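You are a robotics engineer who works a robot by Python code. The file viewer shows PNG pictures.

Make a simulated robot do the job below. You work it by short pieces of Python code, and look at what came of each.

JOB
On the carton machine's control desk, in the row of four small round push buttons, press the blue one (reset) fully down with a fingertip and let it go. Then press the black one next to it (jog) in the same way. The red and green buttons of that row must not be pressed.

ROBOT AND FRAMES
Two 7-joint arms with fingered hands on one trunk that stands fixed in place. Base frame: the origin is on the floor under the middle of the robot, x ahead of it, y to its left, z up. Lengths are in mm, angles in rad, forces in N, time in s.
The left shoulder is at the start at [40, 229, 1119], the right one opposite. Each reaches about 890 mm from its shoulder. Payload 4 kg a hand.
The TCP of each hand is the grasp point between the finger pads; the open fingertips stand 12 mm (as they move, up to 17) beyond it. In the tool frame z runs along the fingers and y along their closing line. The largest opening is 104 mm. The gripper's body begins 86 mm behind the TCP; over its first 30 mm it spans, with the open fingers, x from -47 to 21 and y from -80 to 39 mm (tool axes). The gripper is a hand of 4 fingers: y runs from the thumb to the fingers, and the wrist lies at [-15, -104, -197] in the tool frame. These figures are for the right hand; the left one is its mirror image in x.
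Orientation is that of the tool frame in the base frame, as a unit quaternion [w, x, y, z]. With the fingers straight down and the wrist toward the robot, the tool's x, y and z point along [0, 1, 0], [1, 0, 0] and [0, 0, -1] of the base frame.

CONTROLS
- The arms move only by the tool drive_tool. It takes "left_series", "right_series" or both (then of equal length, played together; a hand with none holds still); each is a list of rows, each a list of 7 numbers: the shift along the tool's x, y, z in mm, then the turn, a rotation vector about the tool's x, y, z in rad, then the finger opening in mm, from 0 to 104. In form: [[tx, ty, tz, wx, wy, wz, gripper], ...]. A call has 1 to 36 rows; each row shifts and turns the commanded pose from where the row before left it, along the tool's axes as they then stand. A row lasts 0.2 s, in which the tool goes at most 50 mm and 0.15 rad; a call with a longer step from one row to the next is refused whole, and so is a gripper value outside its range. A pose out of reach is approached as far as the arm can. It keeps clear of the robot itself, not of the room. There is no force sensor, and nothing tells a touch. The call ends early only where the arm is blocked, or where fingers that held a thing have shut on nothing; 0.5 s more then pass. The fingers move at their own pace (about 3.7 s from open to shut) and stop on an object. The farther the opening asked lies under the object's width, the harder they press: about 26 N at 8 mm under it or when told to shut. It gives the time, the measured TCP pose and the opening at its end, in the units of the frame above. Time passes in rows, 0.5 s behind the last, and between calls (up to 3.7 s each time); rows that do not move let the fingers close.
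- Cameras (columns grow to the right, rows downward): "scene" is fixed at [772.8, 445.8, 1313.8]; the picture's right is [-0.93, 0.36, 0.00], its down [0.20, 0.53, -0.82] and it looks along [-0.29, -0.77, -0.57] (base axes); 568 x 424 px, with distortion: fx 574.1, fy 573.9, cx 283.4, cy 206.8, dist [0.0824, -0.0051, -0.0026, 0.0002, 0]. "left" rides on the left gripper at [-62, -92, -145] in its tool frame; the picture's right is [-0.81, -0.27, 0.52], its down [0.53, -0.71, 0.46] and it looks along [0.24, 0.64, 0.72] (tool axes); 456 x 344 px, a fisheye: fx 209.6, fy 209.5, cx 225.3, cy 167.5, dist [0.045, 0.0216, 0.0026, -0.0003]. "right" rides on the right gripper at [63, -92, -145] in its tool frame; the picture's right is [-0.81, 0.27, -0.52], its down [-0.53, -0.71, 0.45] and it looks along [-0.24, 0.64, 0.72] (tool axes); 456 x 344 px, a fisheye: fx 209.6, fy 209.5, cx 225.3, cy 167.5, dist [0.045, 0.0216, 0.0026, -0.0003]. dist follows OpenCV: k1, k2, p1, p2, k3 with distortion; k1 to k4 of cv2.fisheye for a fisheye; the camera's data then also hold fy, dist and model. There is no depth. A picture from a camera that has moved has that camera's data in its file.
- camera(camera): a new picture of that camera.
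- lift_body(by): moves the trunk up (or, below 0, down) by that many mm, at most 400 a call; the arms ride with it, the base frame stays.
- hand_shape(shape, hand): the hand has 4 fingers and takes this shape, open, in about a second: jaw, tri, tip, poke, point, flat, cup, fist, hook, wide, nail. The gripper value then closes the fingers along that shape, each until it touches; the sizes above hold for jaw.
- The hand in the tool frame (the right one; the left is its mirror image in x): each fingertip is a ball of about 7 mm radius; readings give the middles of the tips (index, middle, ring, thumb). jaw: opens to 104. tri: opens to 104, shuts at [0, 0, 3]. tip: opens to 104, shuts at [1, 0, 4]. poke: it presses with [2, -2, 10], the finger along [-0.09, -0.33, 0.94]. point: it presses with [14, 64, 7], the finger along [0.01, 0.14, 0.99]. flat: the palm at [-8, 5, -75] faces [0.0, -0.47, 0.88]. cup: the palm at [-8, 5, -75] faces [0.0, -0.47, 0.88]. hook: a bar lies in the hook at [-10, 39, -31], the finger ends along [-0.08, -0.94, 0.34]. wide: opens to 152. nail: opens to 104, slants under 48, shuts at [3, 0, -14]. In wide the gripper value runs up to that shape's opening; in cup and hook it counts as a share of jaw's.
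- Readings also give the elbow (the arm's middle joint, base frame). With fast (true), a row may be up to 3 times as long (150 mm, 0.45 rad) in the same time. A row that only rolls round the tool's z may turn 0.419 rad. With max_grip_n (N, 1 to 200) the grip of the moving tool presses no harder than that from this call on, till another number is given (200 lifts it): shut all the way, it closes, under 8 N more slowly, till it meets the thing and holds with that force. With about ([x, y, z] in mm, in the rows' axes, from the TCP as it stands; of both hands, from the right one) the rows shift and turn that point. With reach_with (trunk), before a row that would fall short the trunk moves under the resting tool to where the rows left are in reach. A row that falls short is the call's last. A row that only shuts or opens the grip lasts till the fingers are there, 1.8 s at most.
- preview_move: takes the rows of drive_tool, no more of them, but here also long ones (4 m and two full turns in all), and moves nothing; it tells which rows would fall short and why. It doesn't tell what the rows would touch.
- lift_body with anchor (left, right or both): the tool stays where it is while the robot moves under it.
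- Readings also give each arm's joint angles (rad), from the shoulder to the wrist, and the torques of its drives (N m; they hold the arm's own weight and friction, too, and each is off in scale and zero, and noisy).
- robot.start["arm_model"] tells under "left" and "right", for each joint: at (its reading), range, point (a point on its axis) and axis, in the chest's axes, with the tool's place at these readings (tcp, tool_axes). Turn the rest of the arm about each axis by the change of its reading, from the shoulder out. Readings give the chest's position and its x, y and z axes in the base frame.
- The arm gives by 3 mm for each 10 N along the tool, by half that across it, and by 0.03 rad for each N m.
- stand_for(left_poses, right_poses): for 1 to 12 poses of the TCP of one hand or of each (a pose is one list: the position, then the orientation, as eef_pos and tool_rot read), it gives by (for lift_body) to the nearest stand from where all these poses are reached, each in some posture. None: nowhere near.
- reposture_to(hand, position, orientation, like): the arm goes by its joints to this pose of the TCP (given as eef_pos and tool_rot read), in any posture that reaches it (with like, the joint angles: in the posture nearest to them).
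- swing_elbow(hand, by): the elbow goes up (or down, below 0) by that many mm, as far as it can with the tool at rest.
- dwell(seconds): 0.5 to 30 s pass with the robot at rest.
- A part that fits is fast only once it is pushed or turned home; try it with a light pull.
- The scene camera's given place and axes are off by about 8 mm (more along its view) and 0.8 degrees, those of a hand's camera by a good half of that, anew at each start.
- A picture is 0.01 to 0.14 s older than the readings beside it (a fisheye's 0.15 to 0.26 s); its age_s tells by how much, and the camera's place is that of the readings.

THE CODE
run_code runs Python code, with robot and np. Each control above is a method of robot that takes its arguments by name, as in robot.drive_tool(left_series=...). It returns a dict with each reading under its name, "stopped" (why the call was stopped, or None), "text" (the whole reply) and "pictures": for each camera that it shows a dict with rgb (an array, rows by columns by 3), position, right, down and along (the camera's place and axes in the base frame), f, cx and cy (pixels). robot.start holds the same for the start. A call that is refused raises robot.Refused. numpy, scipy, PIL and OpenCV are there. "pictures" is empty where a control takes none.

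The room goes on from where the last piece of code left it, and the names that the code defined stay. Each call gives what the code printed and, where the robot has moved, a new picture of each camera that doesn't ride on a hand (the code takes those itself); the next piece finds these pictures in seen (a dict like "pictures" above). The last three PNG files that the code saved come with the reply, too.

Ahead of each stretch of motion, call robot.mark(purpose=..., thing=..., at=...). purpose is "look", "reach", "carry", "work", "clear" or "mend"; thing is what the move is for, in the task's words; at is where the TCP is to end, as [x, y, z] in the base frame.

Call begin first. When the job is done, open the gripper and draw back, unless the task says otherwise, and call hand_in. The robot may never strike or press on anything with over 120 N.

Request:
begin()

```text
The code runs in /workdir/runs/start0.
time: 0.0
left_eef_pos: [475.1, 76.7, 1045.0]
left_tool_rot: [-0.001, 0.707, 0.707, 0.001]
left_opening: 103.7
left_shape: jaw
left_fingertips: [[-6.2, 57.8, 3.6], [10.4, 58.5, 3.6], [27.9, 60.4, 0.3], [0.4, -58.7, 2.2]]
left_joint angles: [1.686, 0.59, -1.267, 2.159, 1.183, -1.796, 1.454]
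left_joint torques: [16.49, -0.02, 7.75, -1.23, -0.54, 0.39, -0.13]
left_elbow: [337.6, 397.6, 1162.5]
right_eef_pos: [458.5, -287.3, 968.1]
right_tool_rot: [0.0, 0.706, 0.708, -0.001]
right_opening: 103.6
right_shape: jaw
right_fingertips: [[5.8, 58.0, 2.7], [-11.1, 58.9, 4.1], [-28.4, 59.0, 0.5], [0.2, -59.0, 2.3]]
right_joint angles: [0.852, 1.15, -0.546, 2.349, 1.049, -1.639, 0.915]
right_joint torques: [11.6, 7.74, 8.5, -0.48, -0.53, 0.37, 0.24]
right_elbow: [174.8, -539.6, 1036.5]
trunk travel left (down, up): [-324.0, 183.0]
chest position: [15.6, -0.4, 1118.9]
chest axes: [[0.9999, -0.0002, -0.0135], [0.0002, 1.0, 0.0], [0.0135, 0.0, 0.9999]]
at 0 s; pictures: scene
```

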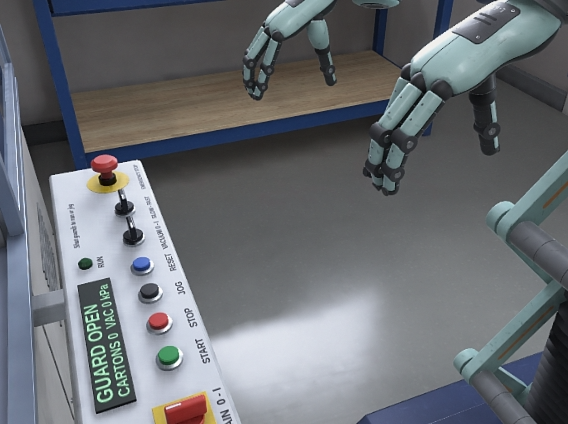

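```python
from PIL import Image
import cv2, json
print(robot.start.keys())
print(robot.start['arm_model'])
P={}
for c in ['scene','left','right']:
    r=robot.camera(camera=c)
    p=r['pictures'][c]
    P[c]=p
    print(c,{k:v for k,v in p.items() if k!='rgb'})
    im=Image.fromarray(p['rgb']); im=im.resize((im.width*2,im.height*2),Image.LANCZOS); im.save(c+'.png')
```

```text
dict_keys(['stopped', 'text', 'time', 'left_eef_pos', 'left_tool_rot', 'left_opening', 'left_shape', 'left_fingertips', 'left_joint angles', 'left_joint torques', 'left_elbow', 'right_eef_pos', 'right_tool_rot', 'right_opening', 'right_shape', 'right_fingertips', 'right_joint angles', 'right_joint torques', 'right_elbow', 'trunk travel left (down, up)', 'chest position', 'chest axes', 'pictures', 'arm_model'])
{'left': {'at': [1.68616, 0.59062, -1.26711, 2.15862, 1.18281, -1.79629, 1.45386], 'range': [[-1.15192, 2.96706], [-0.40143, 2.56563], [-2.56563, 2.56563], [0.03491, 2.51327], [-2.86234, 2.86234], [-2.00713, 2.00713], [-3.00197, 3.00197]], 'point': [[24.9, 157.9, 0.7], [24.9, 228.9, 0.7], [110.0, 286.5, 11.7], [323.5, 396.7, 48.5], [347.6, 299.7, 82.1], [336.8, 91.9, 134.5], [371.1, 92.0, 91.5]], 'axis': [[0.0, -1.0, 0.0], [-0.1285, 0.0, 0.9917], [-0.8237, -0.5569, -0.1067], [0.2878, -0.2484, -0.9249], [0.0501, 0.9684, -0.2445], [-0.7764, -0.1162, -0.6194], [-0.6235, -0.0013, 0.7818]], 'slides': [False, False, False, False, False, False, False], 'tcp': [446.6, 77.2, -59.8], 'tool_axes': [[-0.0004, 1.0, 0.0013], [0.9996, 0.0004, 0.0275], [0.0275, 0.0013, -0.9996]]}, 'right': {'at': [0.85085, 1.1507, -0.54699, 2.34991, 1.04929, -1.63852, 0.9149], 'range': [[-1.15192, 2.96706], [-0.40143, 2.56563], [-2.56563, 2.56563], [0.03491, 2.51327], [-2.86234, 2.86234], [-2.00713, 2.00713], [-3.00197, 3.00197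]], 'point': [[24.9, -157.9, 0.7], [24.9, -228.9, 0.7], [56.9, -323.3, -26.7], [159.6, -537.0, -80.1], [229.7, -472.2, -35.2], [322.7, -302.2, 56.8], [356.9, -302.3, 13.7]], 'axis': [[0.0, -1.0, 0.0], [-0.6491, 0.0, -0.7607], [0.3102, -0.9131, -0.2647], [-0.2557, -0.3483, 0.9018], [0.4336, 0.7925, 0.429], [0.6218, -0.6077, 0.4941], [0.6214, -0.0012, -0.7835]], 'slides': [False, False, False, False, False, False, False], 'tcp': [432.0, -287.6, -137.8], 'tool_axes': [[-0.0014, 1.0, -0.0026], [0.9997, 0.0014, 0.0248], [0.0248, -0.0026, -0.9997]]}}
scene {'position': array([ 772.8,  445.8, 1313.8]), 'right': array([-0.9344,  0.3562,  0.    ]), 'down': array([ 0.2022,  0.5303, -0.8234]), 'along': array([-0.2933, -0.7694, -0.5675]), 'f': 574.1, 'cx': 283.4, 'cy': 206.8, 'fy': 573.9, 'dist': array([ 0.0824, -0.0051, -0.0026,  0.0002,  0.    ]), 'model': 'radial', 'age_s': 0.034}
left {'position': array([ 383.3,   15.3, 1191.9]), 'right': array([-0.2762, -0.8089, -0.5189]), 'down': array([-0.7129,  0.5346, -0.4538]), 'along': array([ 0.6445,  0.2446, -0.7244]), 'f': 209.6, 'cx': 225.3, 'cy': 167.5, 'fy': 209.5, 'dist': array([ 0.045 ,  0.0216,  0.0026, -0.0003]), 'model': 'fisheye', 'age_s': 0.179}
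right {'position': array([ 365.5, -225.2, 1113.2]), 'right': array([ 0.2763, -0.8087,  0.5193]), 'down': array([-0.7132, -0.5347, -0.4531]), 'along': array([ 0.6441, -0.2452, -0.7246]), 'f': 209.6, 'cx': 225.3, 'cy': 167.5, 'fy': 209.5, 'dist': array([ 0.045 ,  0.0216,  0.0026, -0.0003]), 'model': 'fisheye', 'age_s': 0.192}
at 0 s; pictures: scene.png, left.png, right.png
```

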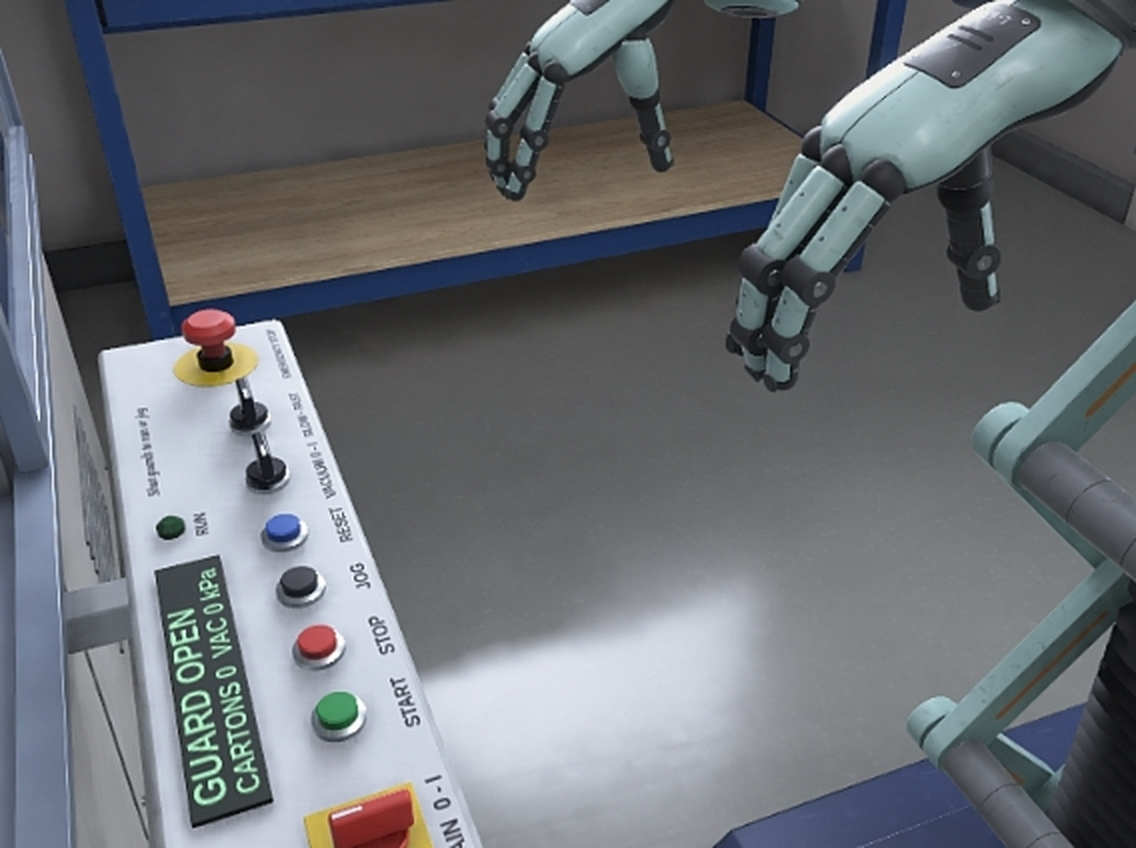

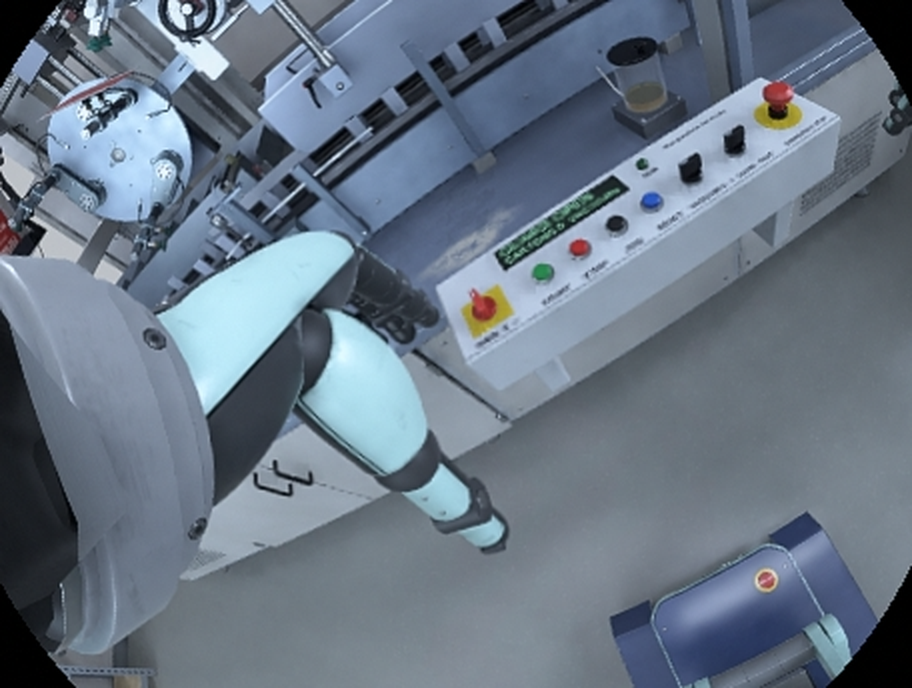

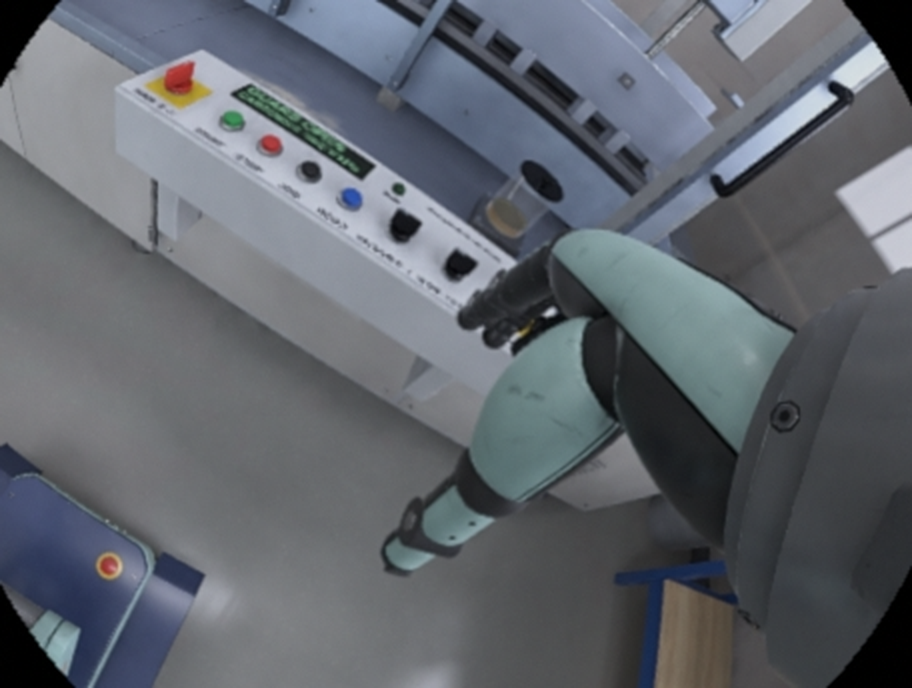

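```python
def crop(p,box,s,name,marks=[]):
    x0,y0,x1,y1=box
    im=cv2.resize(p['rgb'][y0:y1,x0:x1],None,fx=s,fy=s,interpolation=cv2.INTER_CUBIC).copy()
    for x in range((x0//10+1)*10,x1,10):
        X=int((x-x0+.5)*s); cv2.line(im,(X,0),(X,8),(255,255,0),1); cv2.putText(im,str(x),(X-12,20),0,0.35,(255,255,0),1)
    for y in range((y0//10+1)*10,y1,10):
        Y=int((y-y0+.5)*s); cv2.line(im,(0,Y),(8,Y),(255,255,0),1); cv2.putText(im,str(y),(10,Y+4),0,0.35,(255,255,0),1)
    for m in marks:
        cv2.drawMarker(im,(int((m[0]-x0+.5)*s),int((m[1]-y0+.5)*s)),(255,0,255),cv2.MARKER_CROSS,9,1)
    Image.fromarray(im).save(name)
crop(P['scene'],(110,240,210,380),7,'a.png')
crop(P['left'],(255,80,345,150),11,'b.png')
crop(P['right'],(100,45,190,115),11,'c.png')
```

```text
at 0 s; pictures: a.png, b.png, c.png
```

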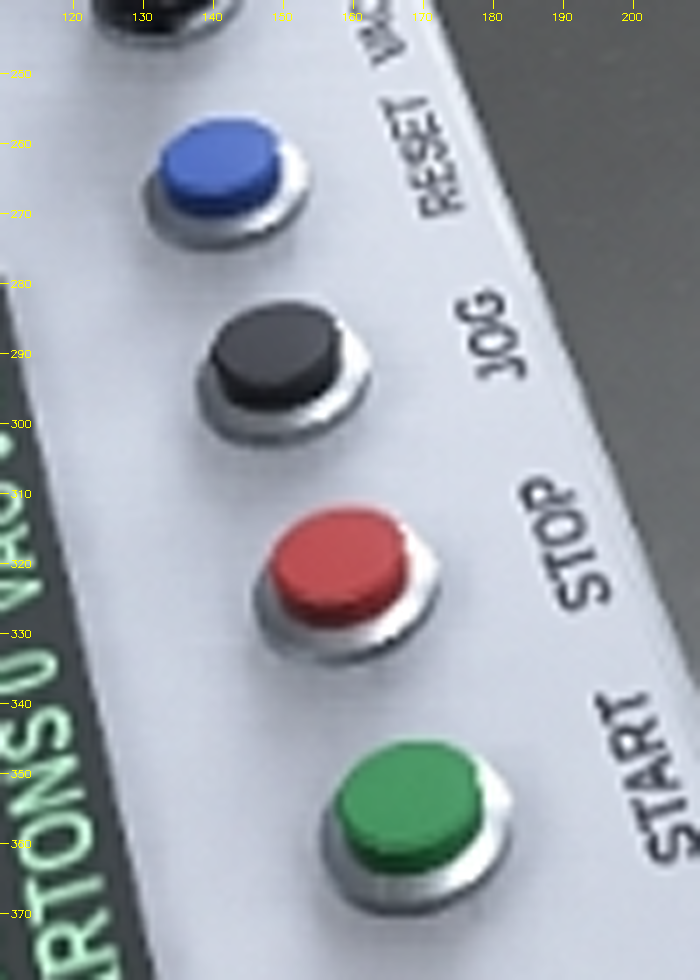

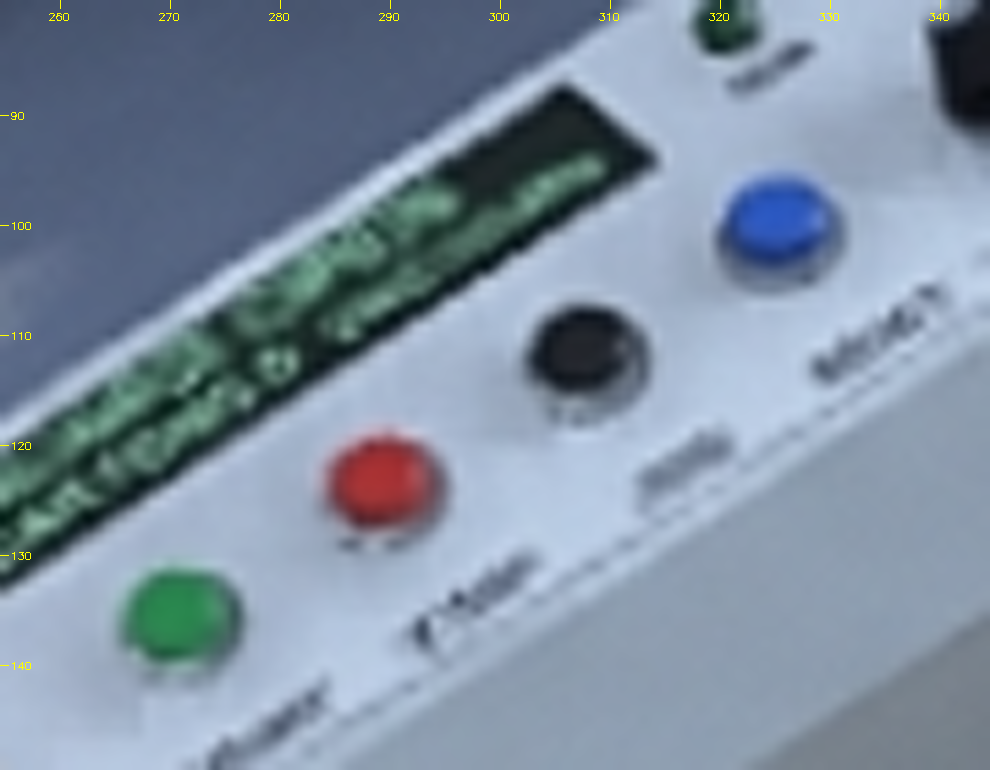

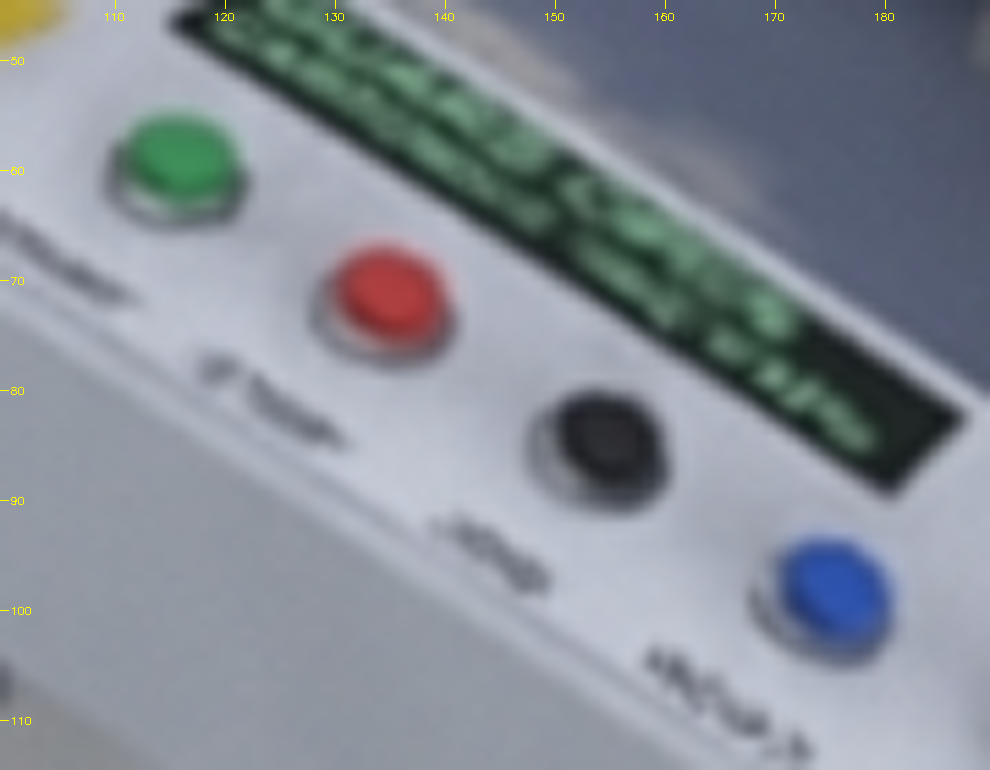

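```python
from scipy.spatial.transform import Rotation as Rot
from scipy.optimize import least_squares
def K(p): return np.array([[p['f'],0,p['cx']],[0,p['fy'],p['cy']],[0,0,1.]])
def Rc(p): return np.array([p['right'],p['down'],p['along']]).T
def ray(p,uv):
    a=np.array([[uv]],float)
    if p['model']=='fisheye': n=cv2.fisheye.undistortPoints(a,K(p),np.array(p['dist']))[0,0]
    else: n=cv2.undistortPoints(a,K(p),np.array(p['dist']))[0,0]
    d=Rc(p)@np.array([n[0],n[1],1]); return d/np.linalg.norm(d)
def projc(p,Xc):
    Xc=np.array(Xc,float).reshape(-1,1,3)
    if p['model']=='fisheye': return cv2.fisheye.projectPoints(Xc,np.zeros(3),np.zeros(3),K(p),np.array(p['dist']))[0].reshape(-1,2)
    return cv2.projectPoints(Xc,np.zeros(3),np.zeros(3),K(p),np.array(p['dist']))[0].reshape(-1,2)
def proj(p,X): return projc(p,(np.array(X,float).reshape(-1,3)-p['position'])@Rc(p))
def tri(obs):
    A=np.zeros((3,3));b=np.zeros(3)
    for p,uv in obs:
        d=ray(p,uv);M=np.eye(3)-np.outer(d,d);A+=M;b+=M@p['position']
    X=np.linalg.solve(A,b)
    return X,[np.round(proj(p,X)[0]-uv,1) for p,uv in obs]
def uc(box,s,X,Y): return (box[0]+X/s-.5, box[1]+Y/s-.5)
A=((110,240),7);B=((255,80),11);C=((100,45),11)
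O={'blue':dict(scene=uc(*A,220,159),left=uc(*B,778,213),right=uc(*C,836,582)),
'black':dict(scene=uc(*A,276,345),left=uc(*B,583,345),right=uc(*C,610,434)),
'red':dict(scene=uc(*A,339,555),left=uc(*B,381,477),right=uc(*C,392,289)),
'green':dict(scene=uc(*A,409,794),left=uc(*B,175,610),right=uc(*C,181,153)),
'dispNR':dict(scene=(220/2-.5,556/2-.5),left=uc(*B,660,160),right=uc(*C,892,500)),
'dispFR':dict(scene=(155/2-.5,570/2-.5),left=uc(*B,565,80),right=uc(*C,968,415)),
'dispNL':dict(scene=(273/2-.5,802/2-.5),left=(505/2-.5,271/2-.5),right=uc(*C,165,22)),
'dispFL':dict(scene=(192/2-.5,826/2-.5),left=(494/2-.5,252/2-.5),right=(250/2-.5,82/2-.5)),
'run':dict(scene=(170/2-.5,525/2-.5),left=(642/2-.5,163/2-.5),right=(399/2-.5,188/2-.5)),
'estop':dict(scene=(208/2-.5,322/2-.5),left=(778/2-.5,91/2-.5)),
'main':dict(left=(481/2-.5,303/2-.5),right=(180/2-.5,72/2-.5)),
}
for k,o in O.items():
    print(k,*tri([(P[c],uv) for c,uv in o.items()]))
    if len(o)==3:
        for pr in [('left','right'),('scene','left'),('scene','right')]:
            print('    ',pr,np.round(tri([(P[c],o[c]) for c in pr])[0],1))
```

```text
blue [ 734.08490083 -163.12791593  811.22507181] [array([6.2, 7.1]), array([ 1.1, -2.5]), array([ 2.2, -1.9])]
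     ('left', 'right') [ 737.6 -160.3  800.9]
     ('scene', 'left') [ 735.6 -162.5  815.2]
     ('scene', 'right') [ 734.2 -166.4  813.2]
black [ 732.74101884 -107.79980964  811.83239359] [array([6.9, 7. ]), array([ 1. , -2.5]), array([ 2.3, -1.8])]
     ('left', 'right') [ 735.1 -104.   802.7]
     ('scene', 'left') [ 734.5 -107.7  815.3]
     ('scene', 'right') [ 733.1 -111.1  813.6]
red [731.71413203 -52.67638096 812.93708231] [array([7.3, 6.6]), array([ 0.9, -2.3]), array([ 2.3, -1.6])]
     ('left', 'right') [732.8 -48.4 805.5]
     ('scene', 'left') [733.6 -53.1 815.8]
     ('scene', 'right') [732.2 -55.8 814.4]
green [730.81933044   2.35270957 813.92995882] [array([7.7, 6.1]), array([ 0.8, -1.9]), array([ 2.4, -1.5])]
     ('left', 'right') [730.5   6.7 808.3]
     ('scene', 'left') [733.1   1.5 816.2]
     ('scene', 'right') [ 7.313e+02 -4.000e-01  8.149e+02]
dispNR [ 776.75598435 -157.61271465  802.82450017] [array([6. , 7.1]), array([ 0.9, -2.5]), array([ 1.8, -1.6])]
     ('left', 'right') [ 781.4 -154.9  792.3]
     ('scene', 'left') [ 777.8 -156.8  806.8]
     ('scene', 'right') [ 777.  -160.9  804.8]
dispFR [ 816.69367624 -156.70411084  804.56751529] [array([5.9, 7.3]), array([ 0.8, -2.4]), array([ 1.7, -1.5])]
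     ('left', 'right') [ 821.9 -154.1  794.2]
     ('scene', 'left') [ 817.5 -155.9  808.4]
     ('scene', 'right') [ 817.1 -159.9  806.6]
dispNL [773.90142624  42.71942011 805.47046788] [array([6.9, 5.2]), array([ 0.4, -1.5]), array([ 1.8, -0.9])]
     ('left', 'right') [772.6  46.  802. ]
     ('scene', 'left') [775.8  41.7 806.8]
     ('scene', 'right') [774.6  40.9 806.4]
dispFL [813.75414769  43.20523114 807.87012004] [array([6.7, 4.8]), array([ 0. , -1.2]), array([ 1.8, -0.6])]
     ('left', 'right') [809.8  45.2 806.8]
     ('scene', 'left') [815.9  41.6 808.3]
     ('scene', 'right') [814.5  42.3 809. ]
run [ 803.9435159  -198.00089138  804.99451071] [array([5.7, 7.3]), array([ 0.8, -2.4]), array([ 1.8, -1.5])]
     ('left', 'right') [ 808.8 -196.   794.6]
     ('scene', 'left') [ 804.8 -197.2  808.9]
     ('scene', 'right') [ 804.3 -201.   807.3]
estop [ 751.3319614  -400.27259167  840.14778298] [array([4.1, 6.8]), array([ 0.2, -4.8])]
main [724.50167694  88.31175199 828.21992303] [array([0.1, 0.2]), array([ 0.1, -0.1])]
at 0 s; pictures: none, as the robot has not moved
```

```python
def Rq(q): return Rot.from_quat([q[1],q[2],q[3],q[0]]).as_matrix()
def tips(s,h): return np.array(s[h+'_eef_pos'])+np.array(s[h+'_fingertips'])@Rq(s[h+'_tool_rot']).T
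S0=robot.start
tl,tr=tips(S0,'left'),tips(S0,'right')
print(proj(P['scene'],tl),proj(P['scene'],tr))
crop(P['scene'],(230,30,350,120),8,'a.png',proj(P['scene'],tr))
crop(P['scene'],(350,110,520,220),6,'b.png',proj(P['scene'],tl))
crop(P['right'],(170,110,320,310),5,'c.png',proj(P['right'],tr))
```

```text
[[384.83149732 180.7366428 ]
 [393.54415676 190.28871046]
 [402.50025177 197.9337339 ]
 [499.71051154 158.94042942]] [[269.90476948 102.62035513]
 [265.41387455  99.05252995]
 [261.40026148  92.24971623]
 [341.52072631  88.96762992]]
at 0 s; pictures: a.png, b.png, c.png
```

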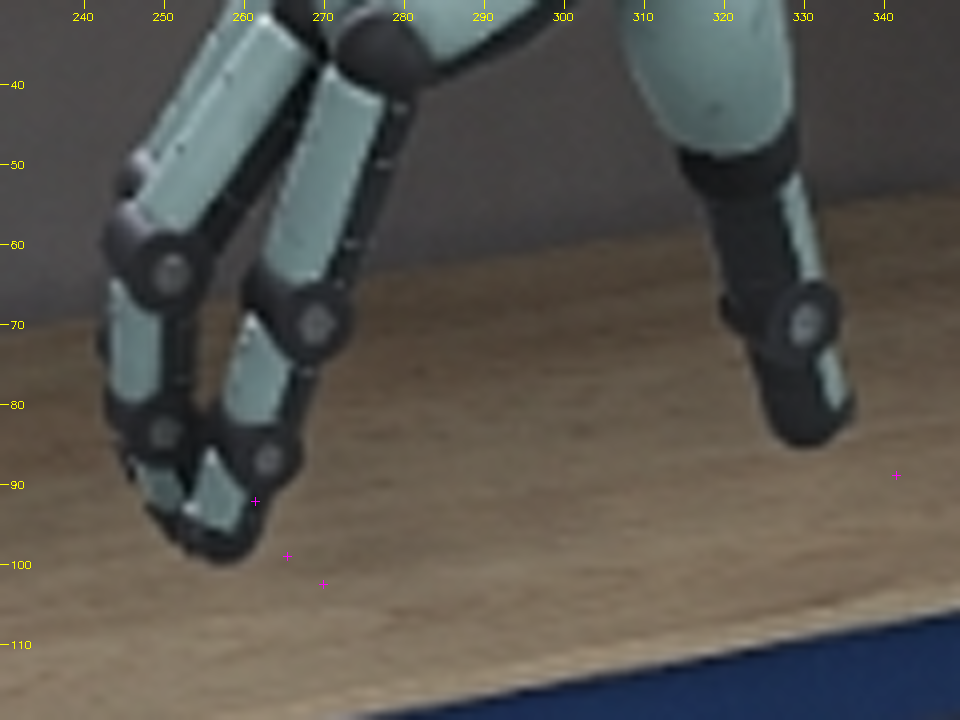

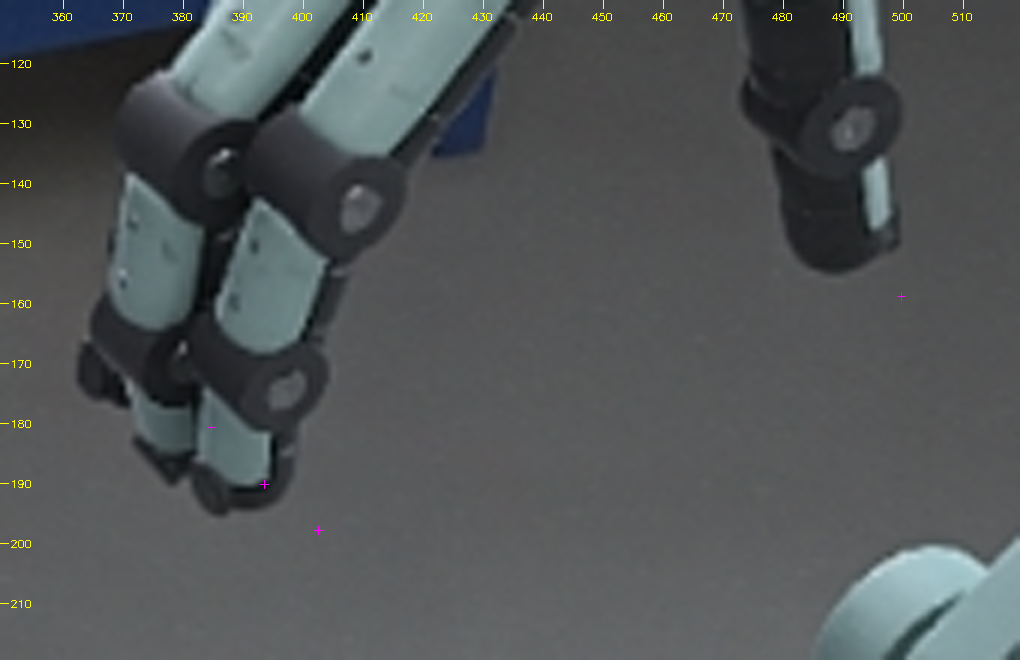

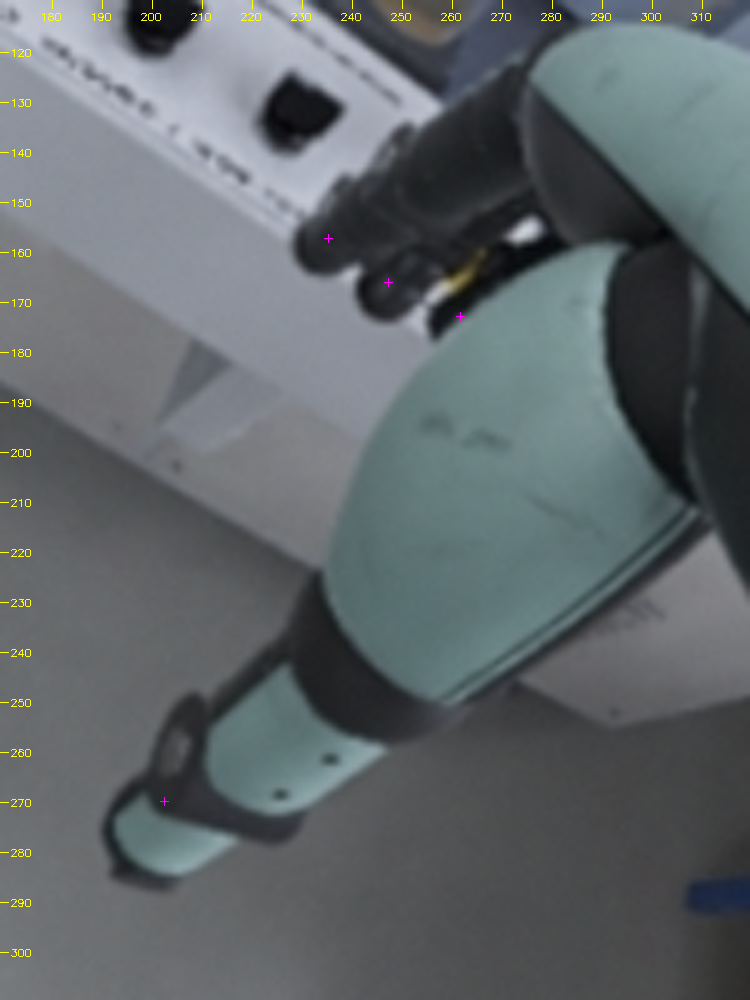

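```python
def adj(p,d):
    q=dict(p);R=Rc(p);q['position']=p['position']+R@d[:3];R2=R@Rot.from_rotvec(d[3:]).as_matrix()
    q['right'],q['down'],q['along']=R2.T;return q
cams=['scene','left','right']
OBS=[(c,P[c],k,np.array(uv),0.5 if k in('blue','black','red','green','dispNR','dispFR') else 1.0) for k,o in O.items() for c,uv in o.items() if k!='main']
FIX=[('scene',P['scene'],tr[3],uc((230,30),8,803,412),1.),
('scene',P['scene'],tr[0],uc((230,30),8,226,528),1.),
('scene',P['scene'],tl[3],uc((350,110),6,833,226),1.5),
('scene',P['scene'],tl[2],uc((350,110),6,247,462),1.5),
('right',P['right'],tr[0],uc((170,110),5,324,245),1.),
('right',P['right'],tr[1],uc((170,110),5,386,292),1.)]
def BA(show=True):
    names=sorted({o[2] for o in OBS})
    X0=[tri([(o[1],o[3]) for o in OBS if o[2]==n])[0] for n in names]
    def f(v):
        D={c:v[6*i:6*i+6] for i,c in enumerate(cams)};X=dict(zip(names,v[18:].reshape(-1,3)))
        r=[]
        for c in cams:
            s=1 if c=='scene' else .55
            r+=list(D[c]/(s*np.array([6,6,10,.011,.011,.011])))
        for c,p,k,uv,s in OBS: r+=list((proj(adj(p,D[c]),X[k])[0]-uv)/s)
        for c,p,x,uv,s in FIX: r+=list((proj(adj(p,D[c]),x)[0]-uv)/s)
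        return np.array(r)
    s=least_squares(f,np.r_[np.zeros(18),np.ravel(X0)],x_scale='jac')
    cov=np.linalg.inv(s.jac.T@s.jac);sd=np.sqrt(np.diag(cov))
    D={c:s.x[6*i:6*i+6] for i,c in enumerate(cams)};X=dict(zip(names,s.x[18:].reshape(-1,3)))
    if show:
        print('cost',2*s.cost,len(s.fun)-len(s.x))
        for c in cams: print(c,np.round(D[c],3))
        for i,n in enumerate(names): print(n,np.round(X[n],1),np.round(sd[18+3*i:21+3*i],1))
    return D,X
D,X=BA()
Q={c:adj(P[c],D[c]) for c in cams}
print('sel1 top',tri([(Q['scene'],(131,221)),(Q['left'],(346,79)),(Q['right'],(203,107))]))
print('sel1 base',tri([(Q['scene'],(132.5,235)),(Q['left'],(345,86)),(Q['right'],(201,114))]))
print('corner',tri([(Q['left'],(472/2,358/2)),(Q['right'],(117/2,89/2))]))
print('corner2',tri([(Q['left'],(840/2,117/2)),(Q['scene'],(280/2,320/2))]))
print('corner3',tri([(Q['left'],(763/2,78/2)),(Q['scene'],(100/2,352/2))]))
```

```text
cost 12.983403036868737 40
scene [ 2.884  5.491  4.481 -0.006  0.015  0.01 ]
left [ 7.990e-01  1.410e-01 -8.561e+00  1.000e-03  5.000e-03 -1.000e-03]
right [ 7.020e-01 -1.432e+00  3.804e+00  2.000e-03  2.000e-03 -1.000e-03]
black [ 726.9 -108.7  811.3] [2.1 1.9 2.3]
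blue [ 726.9 -163.4  811.6] [2.  1.9 2.2]
dispFL [809.6  42.8 805.8] [2.9 2.5 3.3]
dispFR [ 808.4 -157.3  805.7] [2.5 2.1 2.5]
dispNL [770.2  42.3 803.2] [2.7 2.4 3.2]
dispNR [ 769.1 -158.   803.6] [2.2 2.  2.4]
estop [ 737.7 -396.9  841. ] [2.4 5.2 3.7]
green [727.3   1.5 811.8] [2.2 2.  2.5]
red [727.  -53.7 811.6] [2.1 2.  2.4]
run [ 794.9 -197.9  806.6] [2.6 2.6 2.8]
sel1 top (array([ 723.78103327, -227.63440516,  834.95559234]), [array([ 1.1, -0.4]), array([-1.1,  0.4]), array([1. , 0.6])])
sel1 base (array([ 727.78395394, -228.8391239 ,  810.74561355]), [array([-0.8, -0.3]), array([ 0.4, -0.3]), array([-0.9,  0.1])])
corner (array([674.58896853, 128.03649041, 804.49156731]), [array([0.1, 0.4]), array([ 0.4, -0.3])])
corner2 (array([ 676.35540596, -453.21127783,  798.61861589]), [array([ 0. , -0.2]), array([0.1, 0.2])])
corner3 (array([ 822.66939271, -461.99545016,  793.320152  ]), [array([ 0. , -0.3]), array([0.4, 0.5])])
at 0 s; pictures: none, as the robot has not moved
```

```python
robot.mark(purpose='reach',thing='blue reset button',at=[729,-165,860])
r=robot.hand_shape(shape='poke',hand='right')
print(r['text'])
def snap():
    return {c:robot.camera(camera=c)['pictures'][c] for c in cams}
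P1=snap();S1=r
t=tips(r,'right')
crop(P1['scene'],(230,0,380,120),7,'a.png',proj(adj(P1['scene'],D['scene']),t))
crop(P1['right'],(150,90,340,310),4,'c.png',proj(adj(P1['right'],D['right']),t))
```

```text
time: 1.6
left_eef_pos: [475.0, 77.7, 1045.1]
left_tool_rot: [-0.001, 0.707, 0.707, 0.001]
left_opening: 103.7
left_shape: jaw
left_fingertips: [[-6.2, 57.8, 3.6], [10.4, 58.5, 3.6], [27.9, 60.4, 0.3], [0.4, -58.7, 2.2]]
left_joint angles: [1.686, 0.592, -1.267, 2.159, 1.182, -1.796, 1.452]
left_joint torques: [16.79, 0.12, 7.69, -1.44, -0.49, 0.37, -0.11]
left_elbow: [337.6, 397.6, 1162.5]
right_eef_pos: [458.3, -287.5, 967.8]
right_tool_rot: [0.0, 0.706, 0.708, -0.002]
right_opening: 0.2
right_shape: poke
right_fingertips: [[0.7, 4.9, 3.5], [-9.5, -3.0, -42.5], [-25.5, -6.9, -52.2], [12.0, 0.3, -36.8]]
right_joint angles: [0.85, 1.15, -0.546, 2.349, 1.049, -1.639, 0.915]
right_joint torques: [11.79, 8.06, 8.1, -0.65, -0.51, 0.33, 0.2]
right_elbow: [173.3, -535.6, 1033.5]
trunk travel left (down, up): [-324.0, 183.0]
chest position: [15.5, -0.4, 1118.9]
chest axes: [[0.9999, -0.0002, -0.0135], [0.0002, 1.0, 0.0], [0.0135, 0.0, 0.9999]]
at 2 s; pictures: scene, a.png, c.png
```

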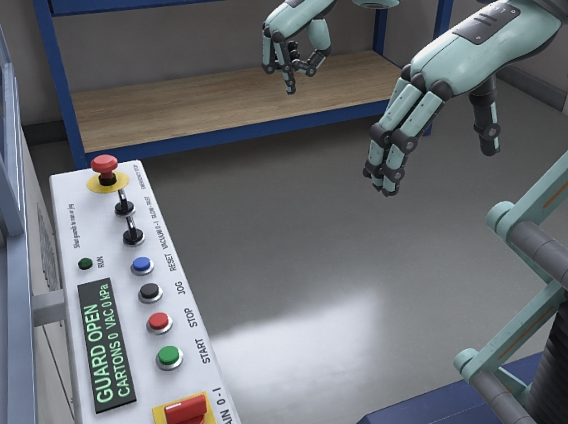

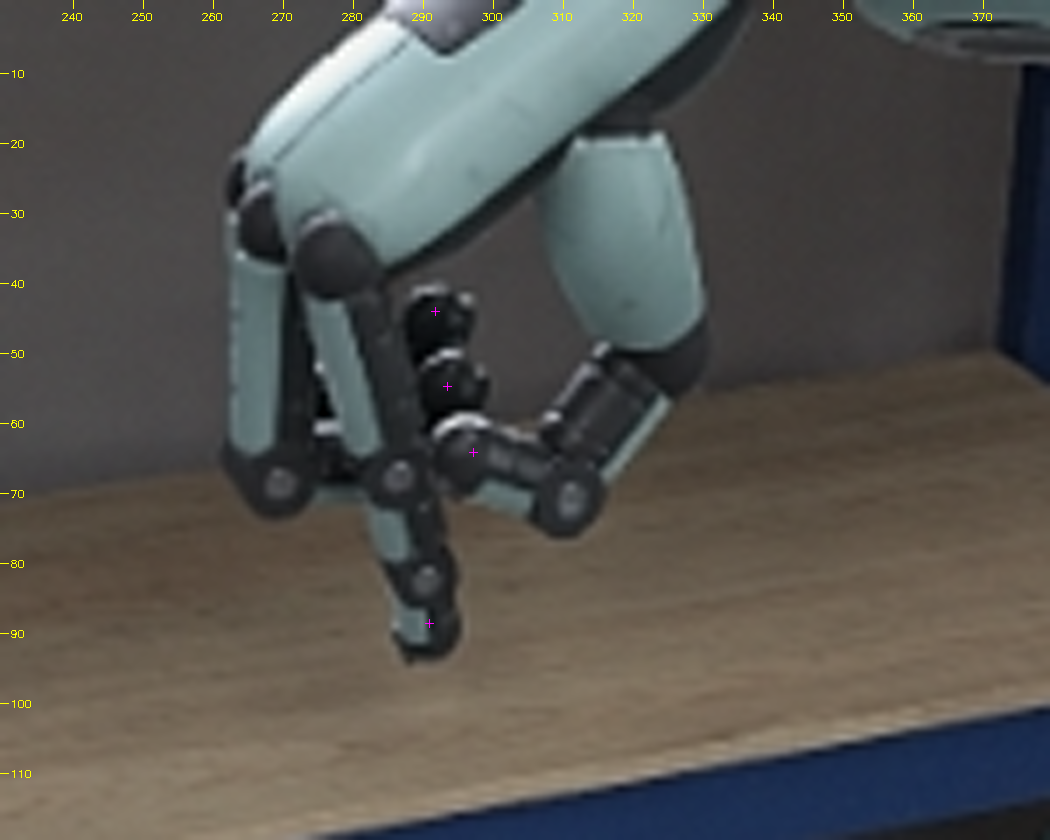

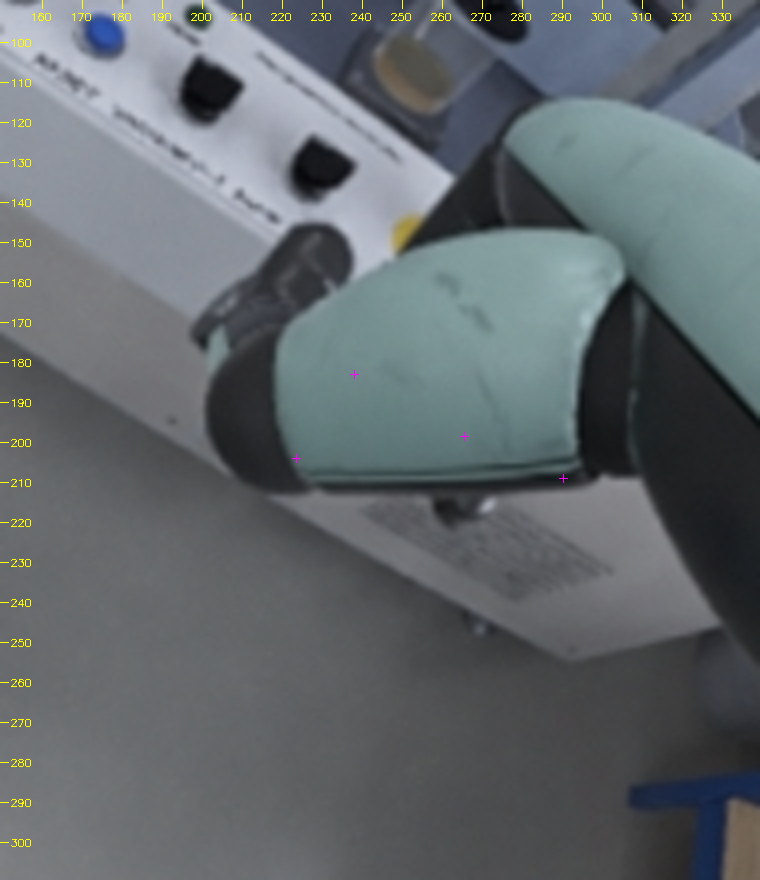

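```python
FIX.append(('scene',P1['scene'],t[0],uc((230,0),7,428,626),.7))
a=np.radians(12)
Rt=np.array([[0,1,0],[np.cos(a),0,np.sin(a)],[np.sin(a),0,-np.cos(a)]]).T
tipo=np.array(r['right_fingertips'][0])
cmdp=np.array(r['right_eef_pos']);cmdR=Rq(r['right_tool_rot'])
def rows_for(poses,p,R,g=0):
    out=[]
    for p2,R2 in poses:
        out.append([*map(float,R.T@(p2-p)),*map(float,Rot.from_matrix(R.T@R2).as_rotvec()),g]);p,R=p2,R2
    return out
goal=X['blue']+[0,0,7+25]-Rt@tipo
ctrl=goal+np.array([-30,-10,75])
n=14;rv=Rot.from_matrix(cmdR.T@Rt).as_rotvec()
poses=[]
for i in range(1,n+1):
    u=i/n;s=u*u*(3-2*u)
    poses.append(((1-s)**2*cmdp+2*s*(1-s)*ctrl+s*s*goal,cmdR@Rot.from_rotvec(rv*s).as_matrix()))
rows=rows_for(poses,cmdp,cmdR)
print(goal,np.round([np.linalg.norm(x[:3]) for x in rows],1))
ext=poses+[(goal-[0,0,35],Rt),(goal+[0,55,0],Rt),(goal+[0,55,-35],Rt)]
print(robot.preview_move(right_series=rows_for(ext,cmdp,cmdR))['text'])
```

```text
[ 721.35859319 -164.1281727   845.98916934] [ 7.6 20.9 30.6 36.7 39.2 38.7 35.8 31.3 26.  20.6 15.7 11.1  6.8  2.4]
every row is in reach
right fingertips at the last pose, as now bent (base frame): [[726.0, -109.0, 809.0], [708.0, -119.0, 854.0], [702.0, -135.0, 862.0], [712.0, -98.0, 849.0]]
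at 2 s; pictures: scene
```

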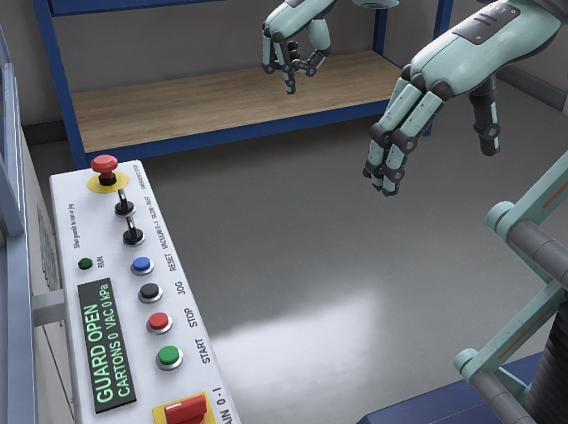

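```python
robot.mark(purpose='reach',thing='blue reset button',at=[float(v) for v in goal])
r=robot.drive_tool(right_series=rows);cmdp,cmdR=poses[-1]
print(r['stopped'],r['text'])
P2=snap();S2=r
t=tips(r,'right');print(t)
def views(Pn,t):
    pts=np.array([t[0],X['blue'],X['black']])
    crop(Pn['scene'],(95,195,205,320),8,'a.png',proj(adj(Pn['scene'],D['scene']),pts))
    crop(Pn['left'],(285,55,375,130),11,'b.png',proj(adj(Pn['left'],D['left']),pts))
    crop(Pn['right'],(100,60,360,290),4,'c.png',proj(adj(Pn['right'],D['right']),pts))
views(P2,t)
```

```text
None time: 5.7
left_eef_pos: [475.0, 77.7, 1045.1]
left_tool_rot: [-0.001, 0.707, 0.707, 0.001]
left_opening: 103.7
left_shape: jaw
left_fingertips: [[-6.2, 57.8, 3.6], [10.4, 58.5, 3.6], [27.9, 60.4, 0.3], [0.4, -58.7, 2.2]]
left_joint angles: [1.686, 0.592, -1.265, 2.157, 1.183, -1.798, 1.452]
left_joint torques: [16.7, 0.5, 7.97, -1.23, -0.48, 0.36, -0.13]
left_elbow: [337.6, 397.6, 1162.5]
right_eef_pos: [720.7, -164.0, 848.2]
right_tool_rot: [0.073, 0.704, 0.703, 0.072]
right_opening: 0.2
right_shape: poke
right_fingertips: [[2.0, 1.1, 3.0], [-8.7, -4.4, -46.4], [-24.9, -6.6, -55.8], [6.5, -2.9, -41.8]]
right_joint angles: [0.995, 0.473, -0.904, 1.454, 0.424, -1.187, 0.764]
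right_joint torques: [20.54, 2.93, 8.31, 3.62, -0.41, 0.45, 0.2]
right_elbow: [314.2, -364.8, 960.2]
right joints allow a turn about the tool's z of: [1.571, -1.571]
trunk travel left (down, up): [-324.0, 183.0]
chest position: [15.4, 0.4, 1117.3]
chest axes: [[0.9999, -0.0001, -0.0136], [0.0001, 1.0, 0.0], [0.0136, 0.0, 0.9999]]
[[ 722.39181737 -162.00604616  845.48487531]
 [ 706.91593421 -172.62244321  892.73833184]
 [ 702.81995825 -188.80505149  901.51250817]
 [ 709.34613561 -157.43150275  888.52176344]]
at 6 s; pictures: scene, a.png, b.png, c.png
```

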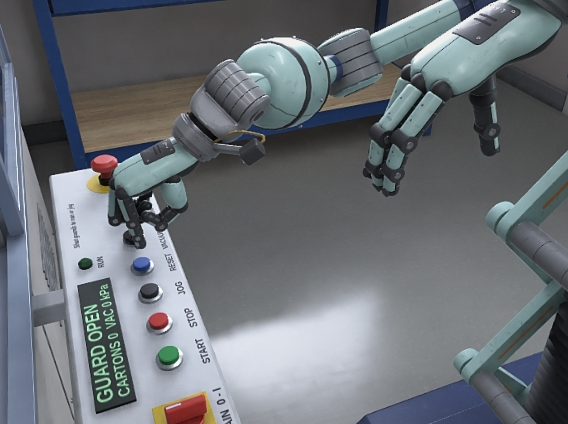

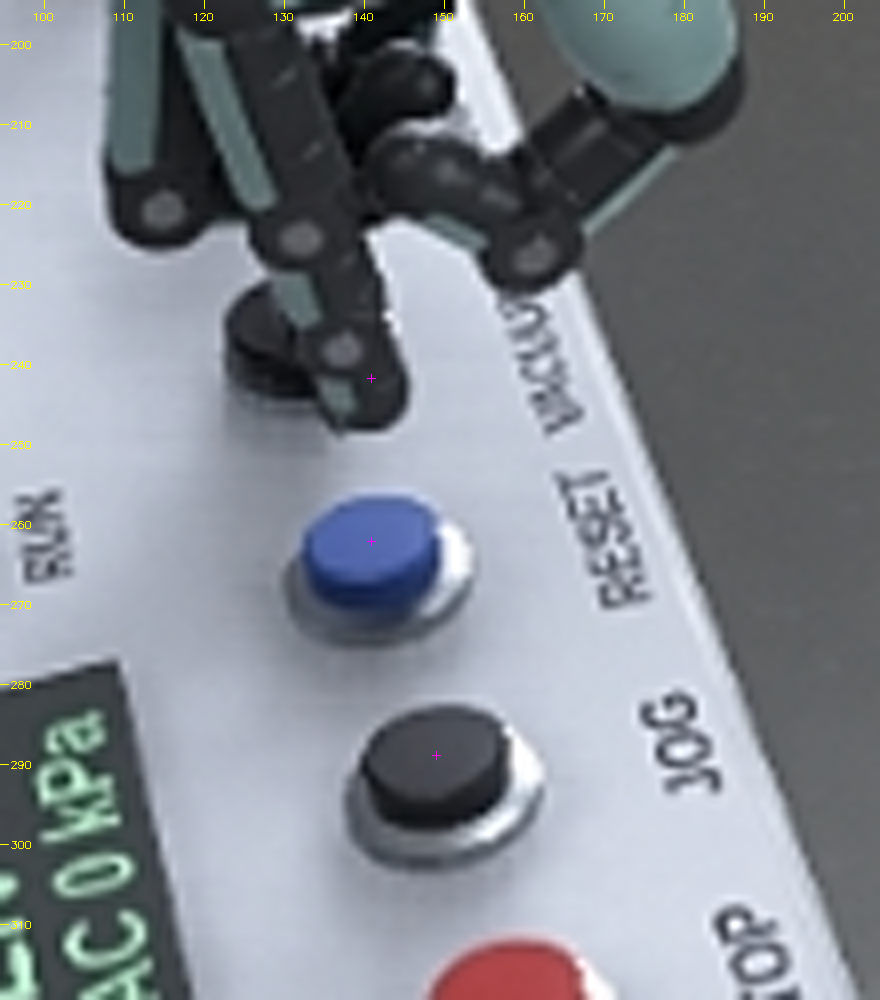

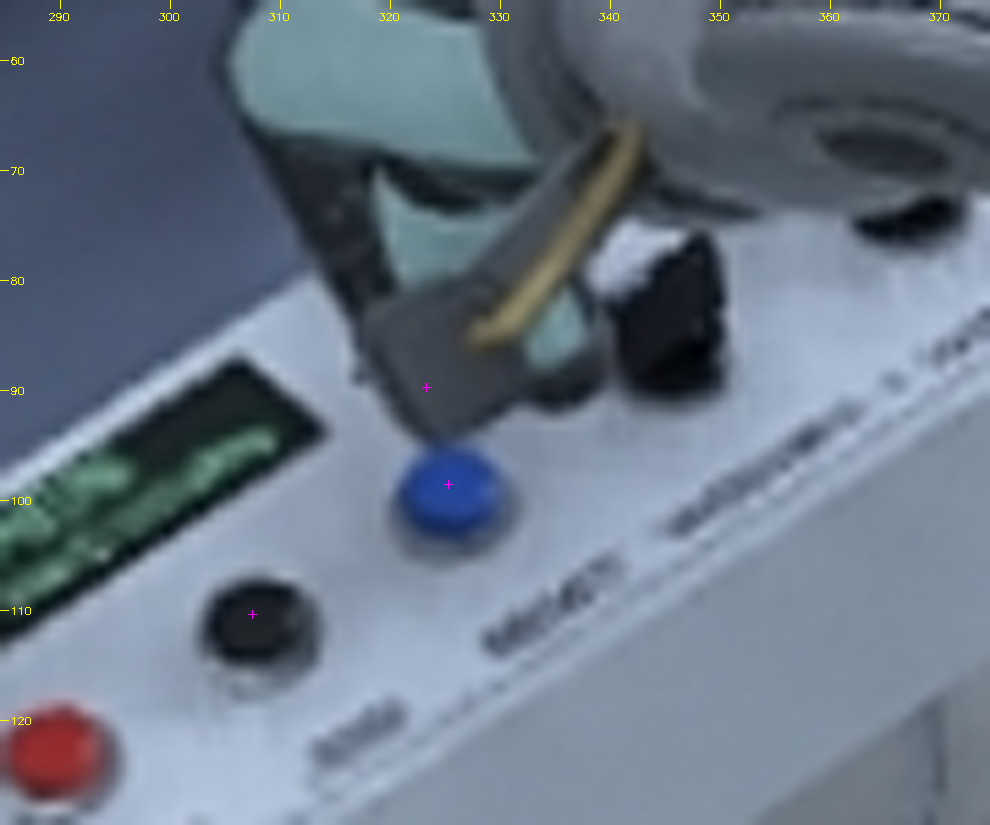

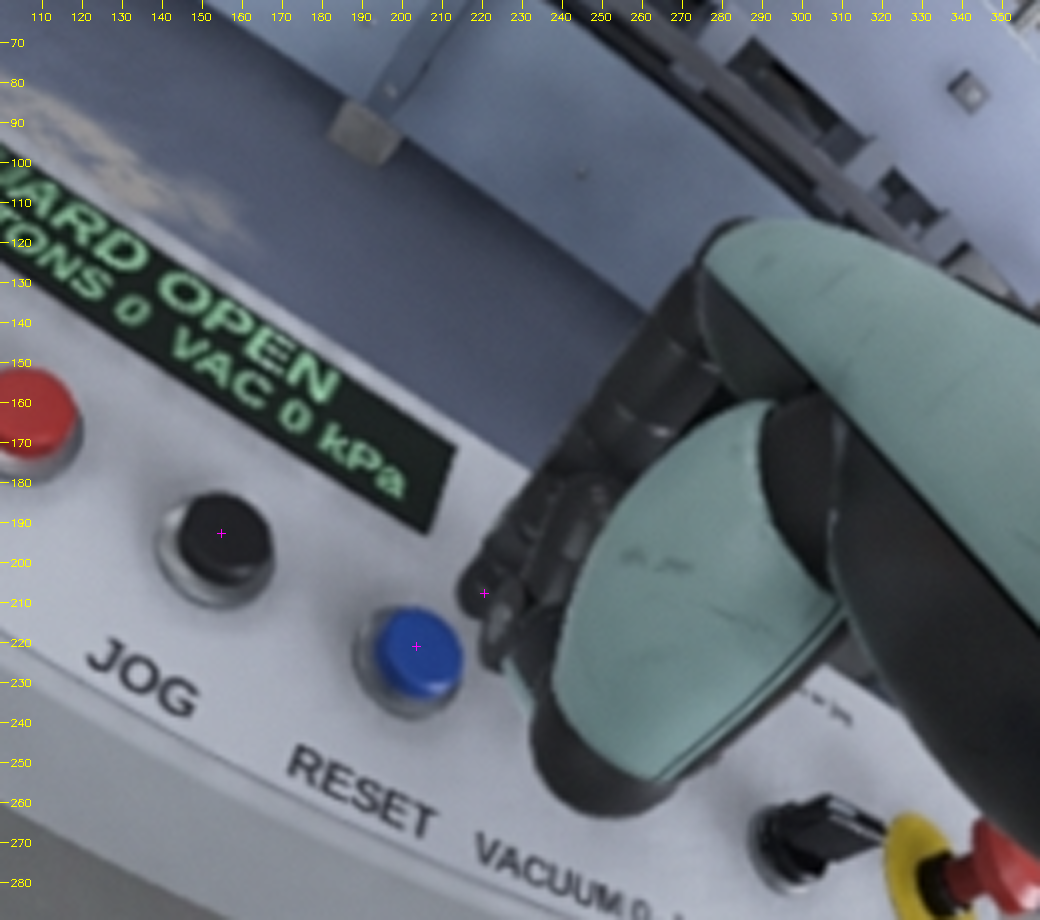

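```python
Cc=((100,60),4)
for k,uv in dict(blue=(419,647),black=(224,531),red=(29,408),dispNR=(428,538),dispFR=(458,446)).items():
    OBS.append(('right',P2['right'],k,np.array(uc(*Cc,*uv)),.6))
FIX.append(('scene',P2['scene'],t[0],uc((95,195),8,367,388),.7))
FIX.append(('right',P2['right'],t[0],uc(*Cc,484,592),.7))
D,X=BA()
r=robot.camera(camera='right');print(r['right_eef_pos'],r['right_fingertips'],cmdp)
def circ(c,rad,n=16): return np.array([c+[rad*np.cos(a),rad*np.sin(a),0] for a in np.linspace(0,2*np.pi,n,endpoint=False)])
pts=np.vstack([circ(X['blue'],11),circ(X['black'],11)])
crop(P2['right'],(130,170,240,250),9,'c.png',proj(adj(P2['right'],D['right']),pts))
crop(P2['scene'],(115,230,180,310),13,'a.png',proj(adj(P2['scene'],D['scene']),pts))
```

```text
cost 17.88918172990918 56
scene [ 3.869e+00  5.362e+00  7.031e+00 -5.000e-03  1.400e-02  1.200e-02]
left [ 9.410e-01 -1.430e-01 -8.879e+00  2.000e-03  6.000e-03 -0.000e+00]
right [ 4.400e-01 -1.491e+00  3.295e+00  1.000e-03  3.000e-03 -0.000e+00]
black [ 726.2 -109.1  812.8] [0.9 0.8 1.1]
blue [ 726.  -163.9  812.7] [0.9 0.8 1.1]
dispFL [808.7  41.4 806.8] [1.5 1.7 2.2]
dispFR [ 807.4 -158.8  806.6] [1.1 0.9 1.2]
dispNL [769.5  41.  804.3] [1.4 1.6 2.1]
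dispNR [ 768.1 -159.6  804.3] [1.  0.9 1.2]
estop [ 736.7 -397.7  842.1] [1.7 4.8 3.2]
green [7.266e+02 4.000e-01 8.128e+02] [1.  1.1 1.4]
red [726.4 -54.8 812.5] [0.9 0.9 1.1]
run [ 793.9 -198.7  807.8] [1.5 2.  2. ]
Traceback (most recent call last):
  File "code9", line 8, in <module>
    r=robot.camera(camera='right');print(r['right_eef_pos'],r['right_fingertips'],cmdp)
                                         ~^^^^^^^^^^^^^^^^^
KeyError: 'right_eef_pos'
at 6 s; pictures: none, as the robot has not moved
```

```python
def circ(c,rad,n=16): return np.array([c+[rad*np.cos(a),rad*np.sin(a),0] for a in np.linspace(0,2*np.pi,n,endpoint=False)])
pts=np.vstack([circ(X['blue'],11),circ(X['black'],11),circ(X['black']-[0,0,6],11),circ(X['blue']-[0,0,10],15)])
crop(P2['right'],(130,170,240,250),9,'c.png',proj(adj(P2['right'],D['right']),pts))
crop(P2['scene'],(115,230,180,310),13,'a.png',proj(adj(P2['scene'],D['scene']),pts))
print(cmdp,S2['right_eef_pos'],Rot.from_matrix(Rt.T@Rq(S2['right_tool_rot'])).as_rotvec())
```

```text
[ 721.35859319 -164.1281727   845.98916934] [720.7, -164.0, 848.2] [ 0.00405228 -0.00155403  0.00125843]
at 6 s; pictures: c.png, a.png
```

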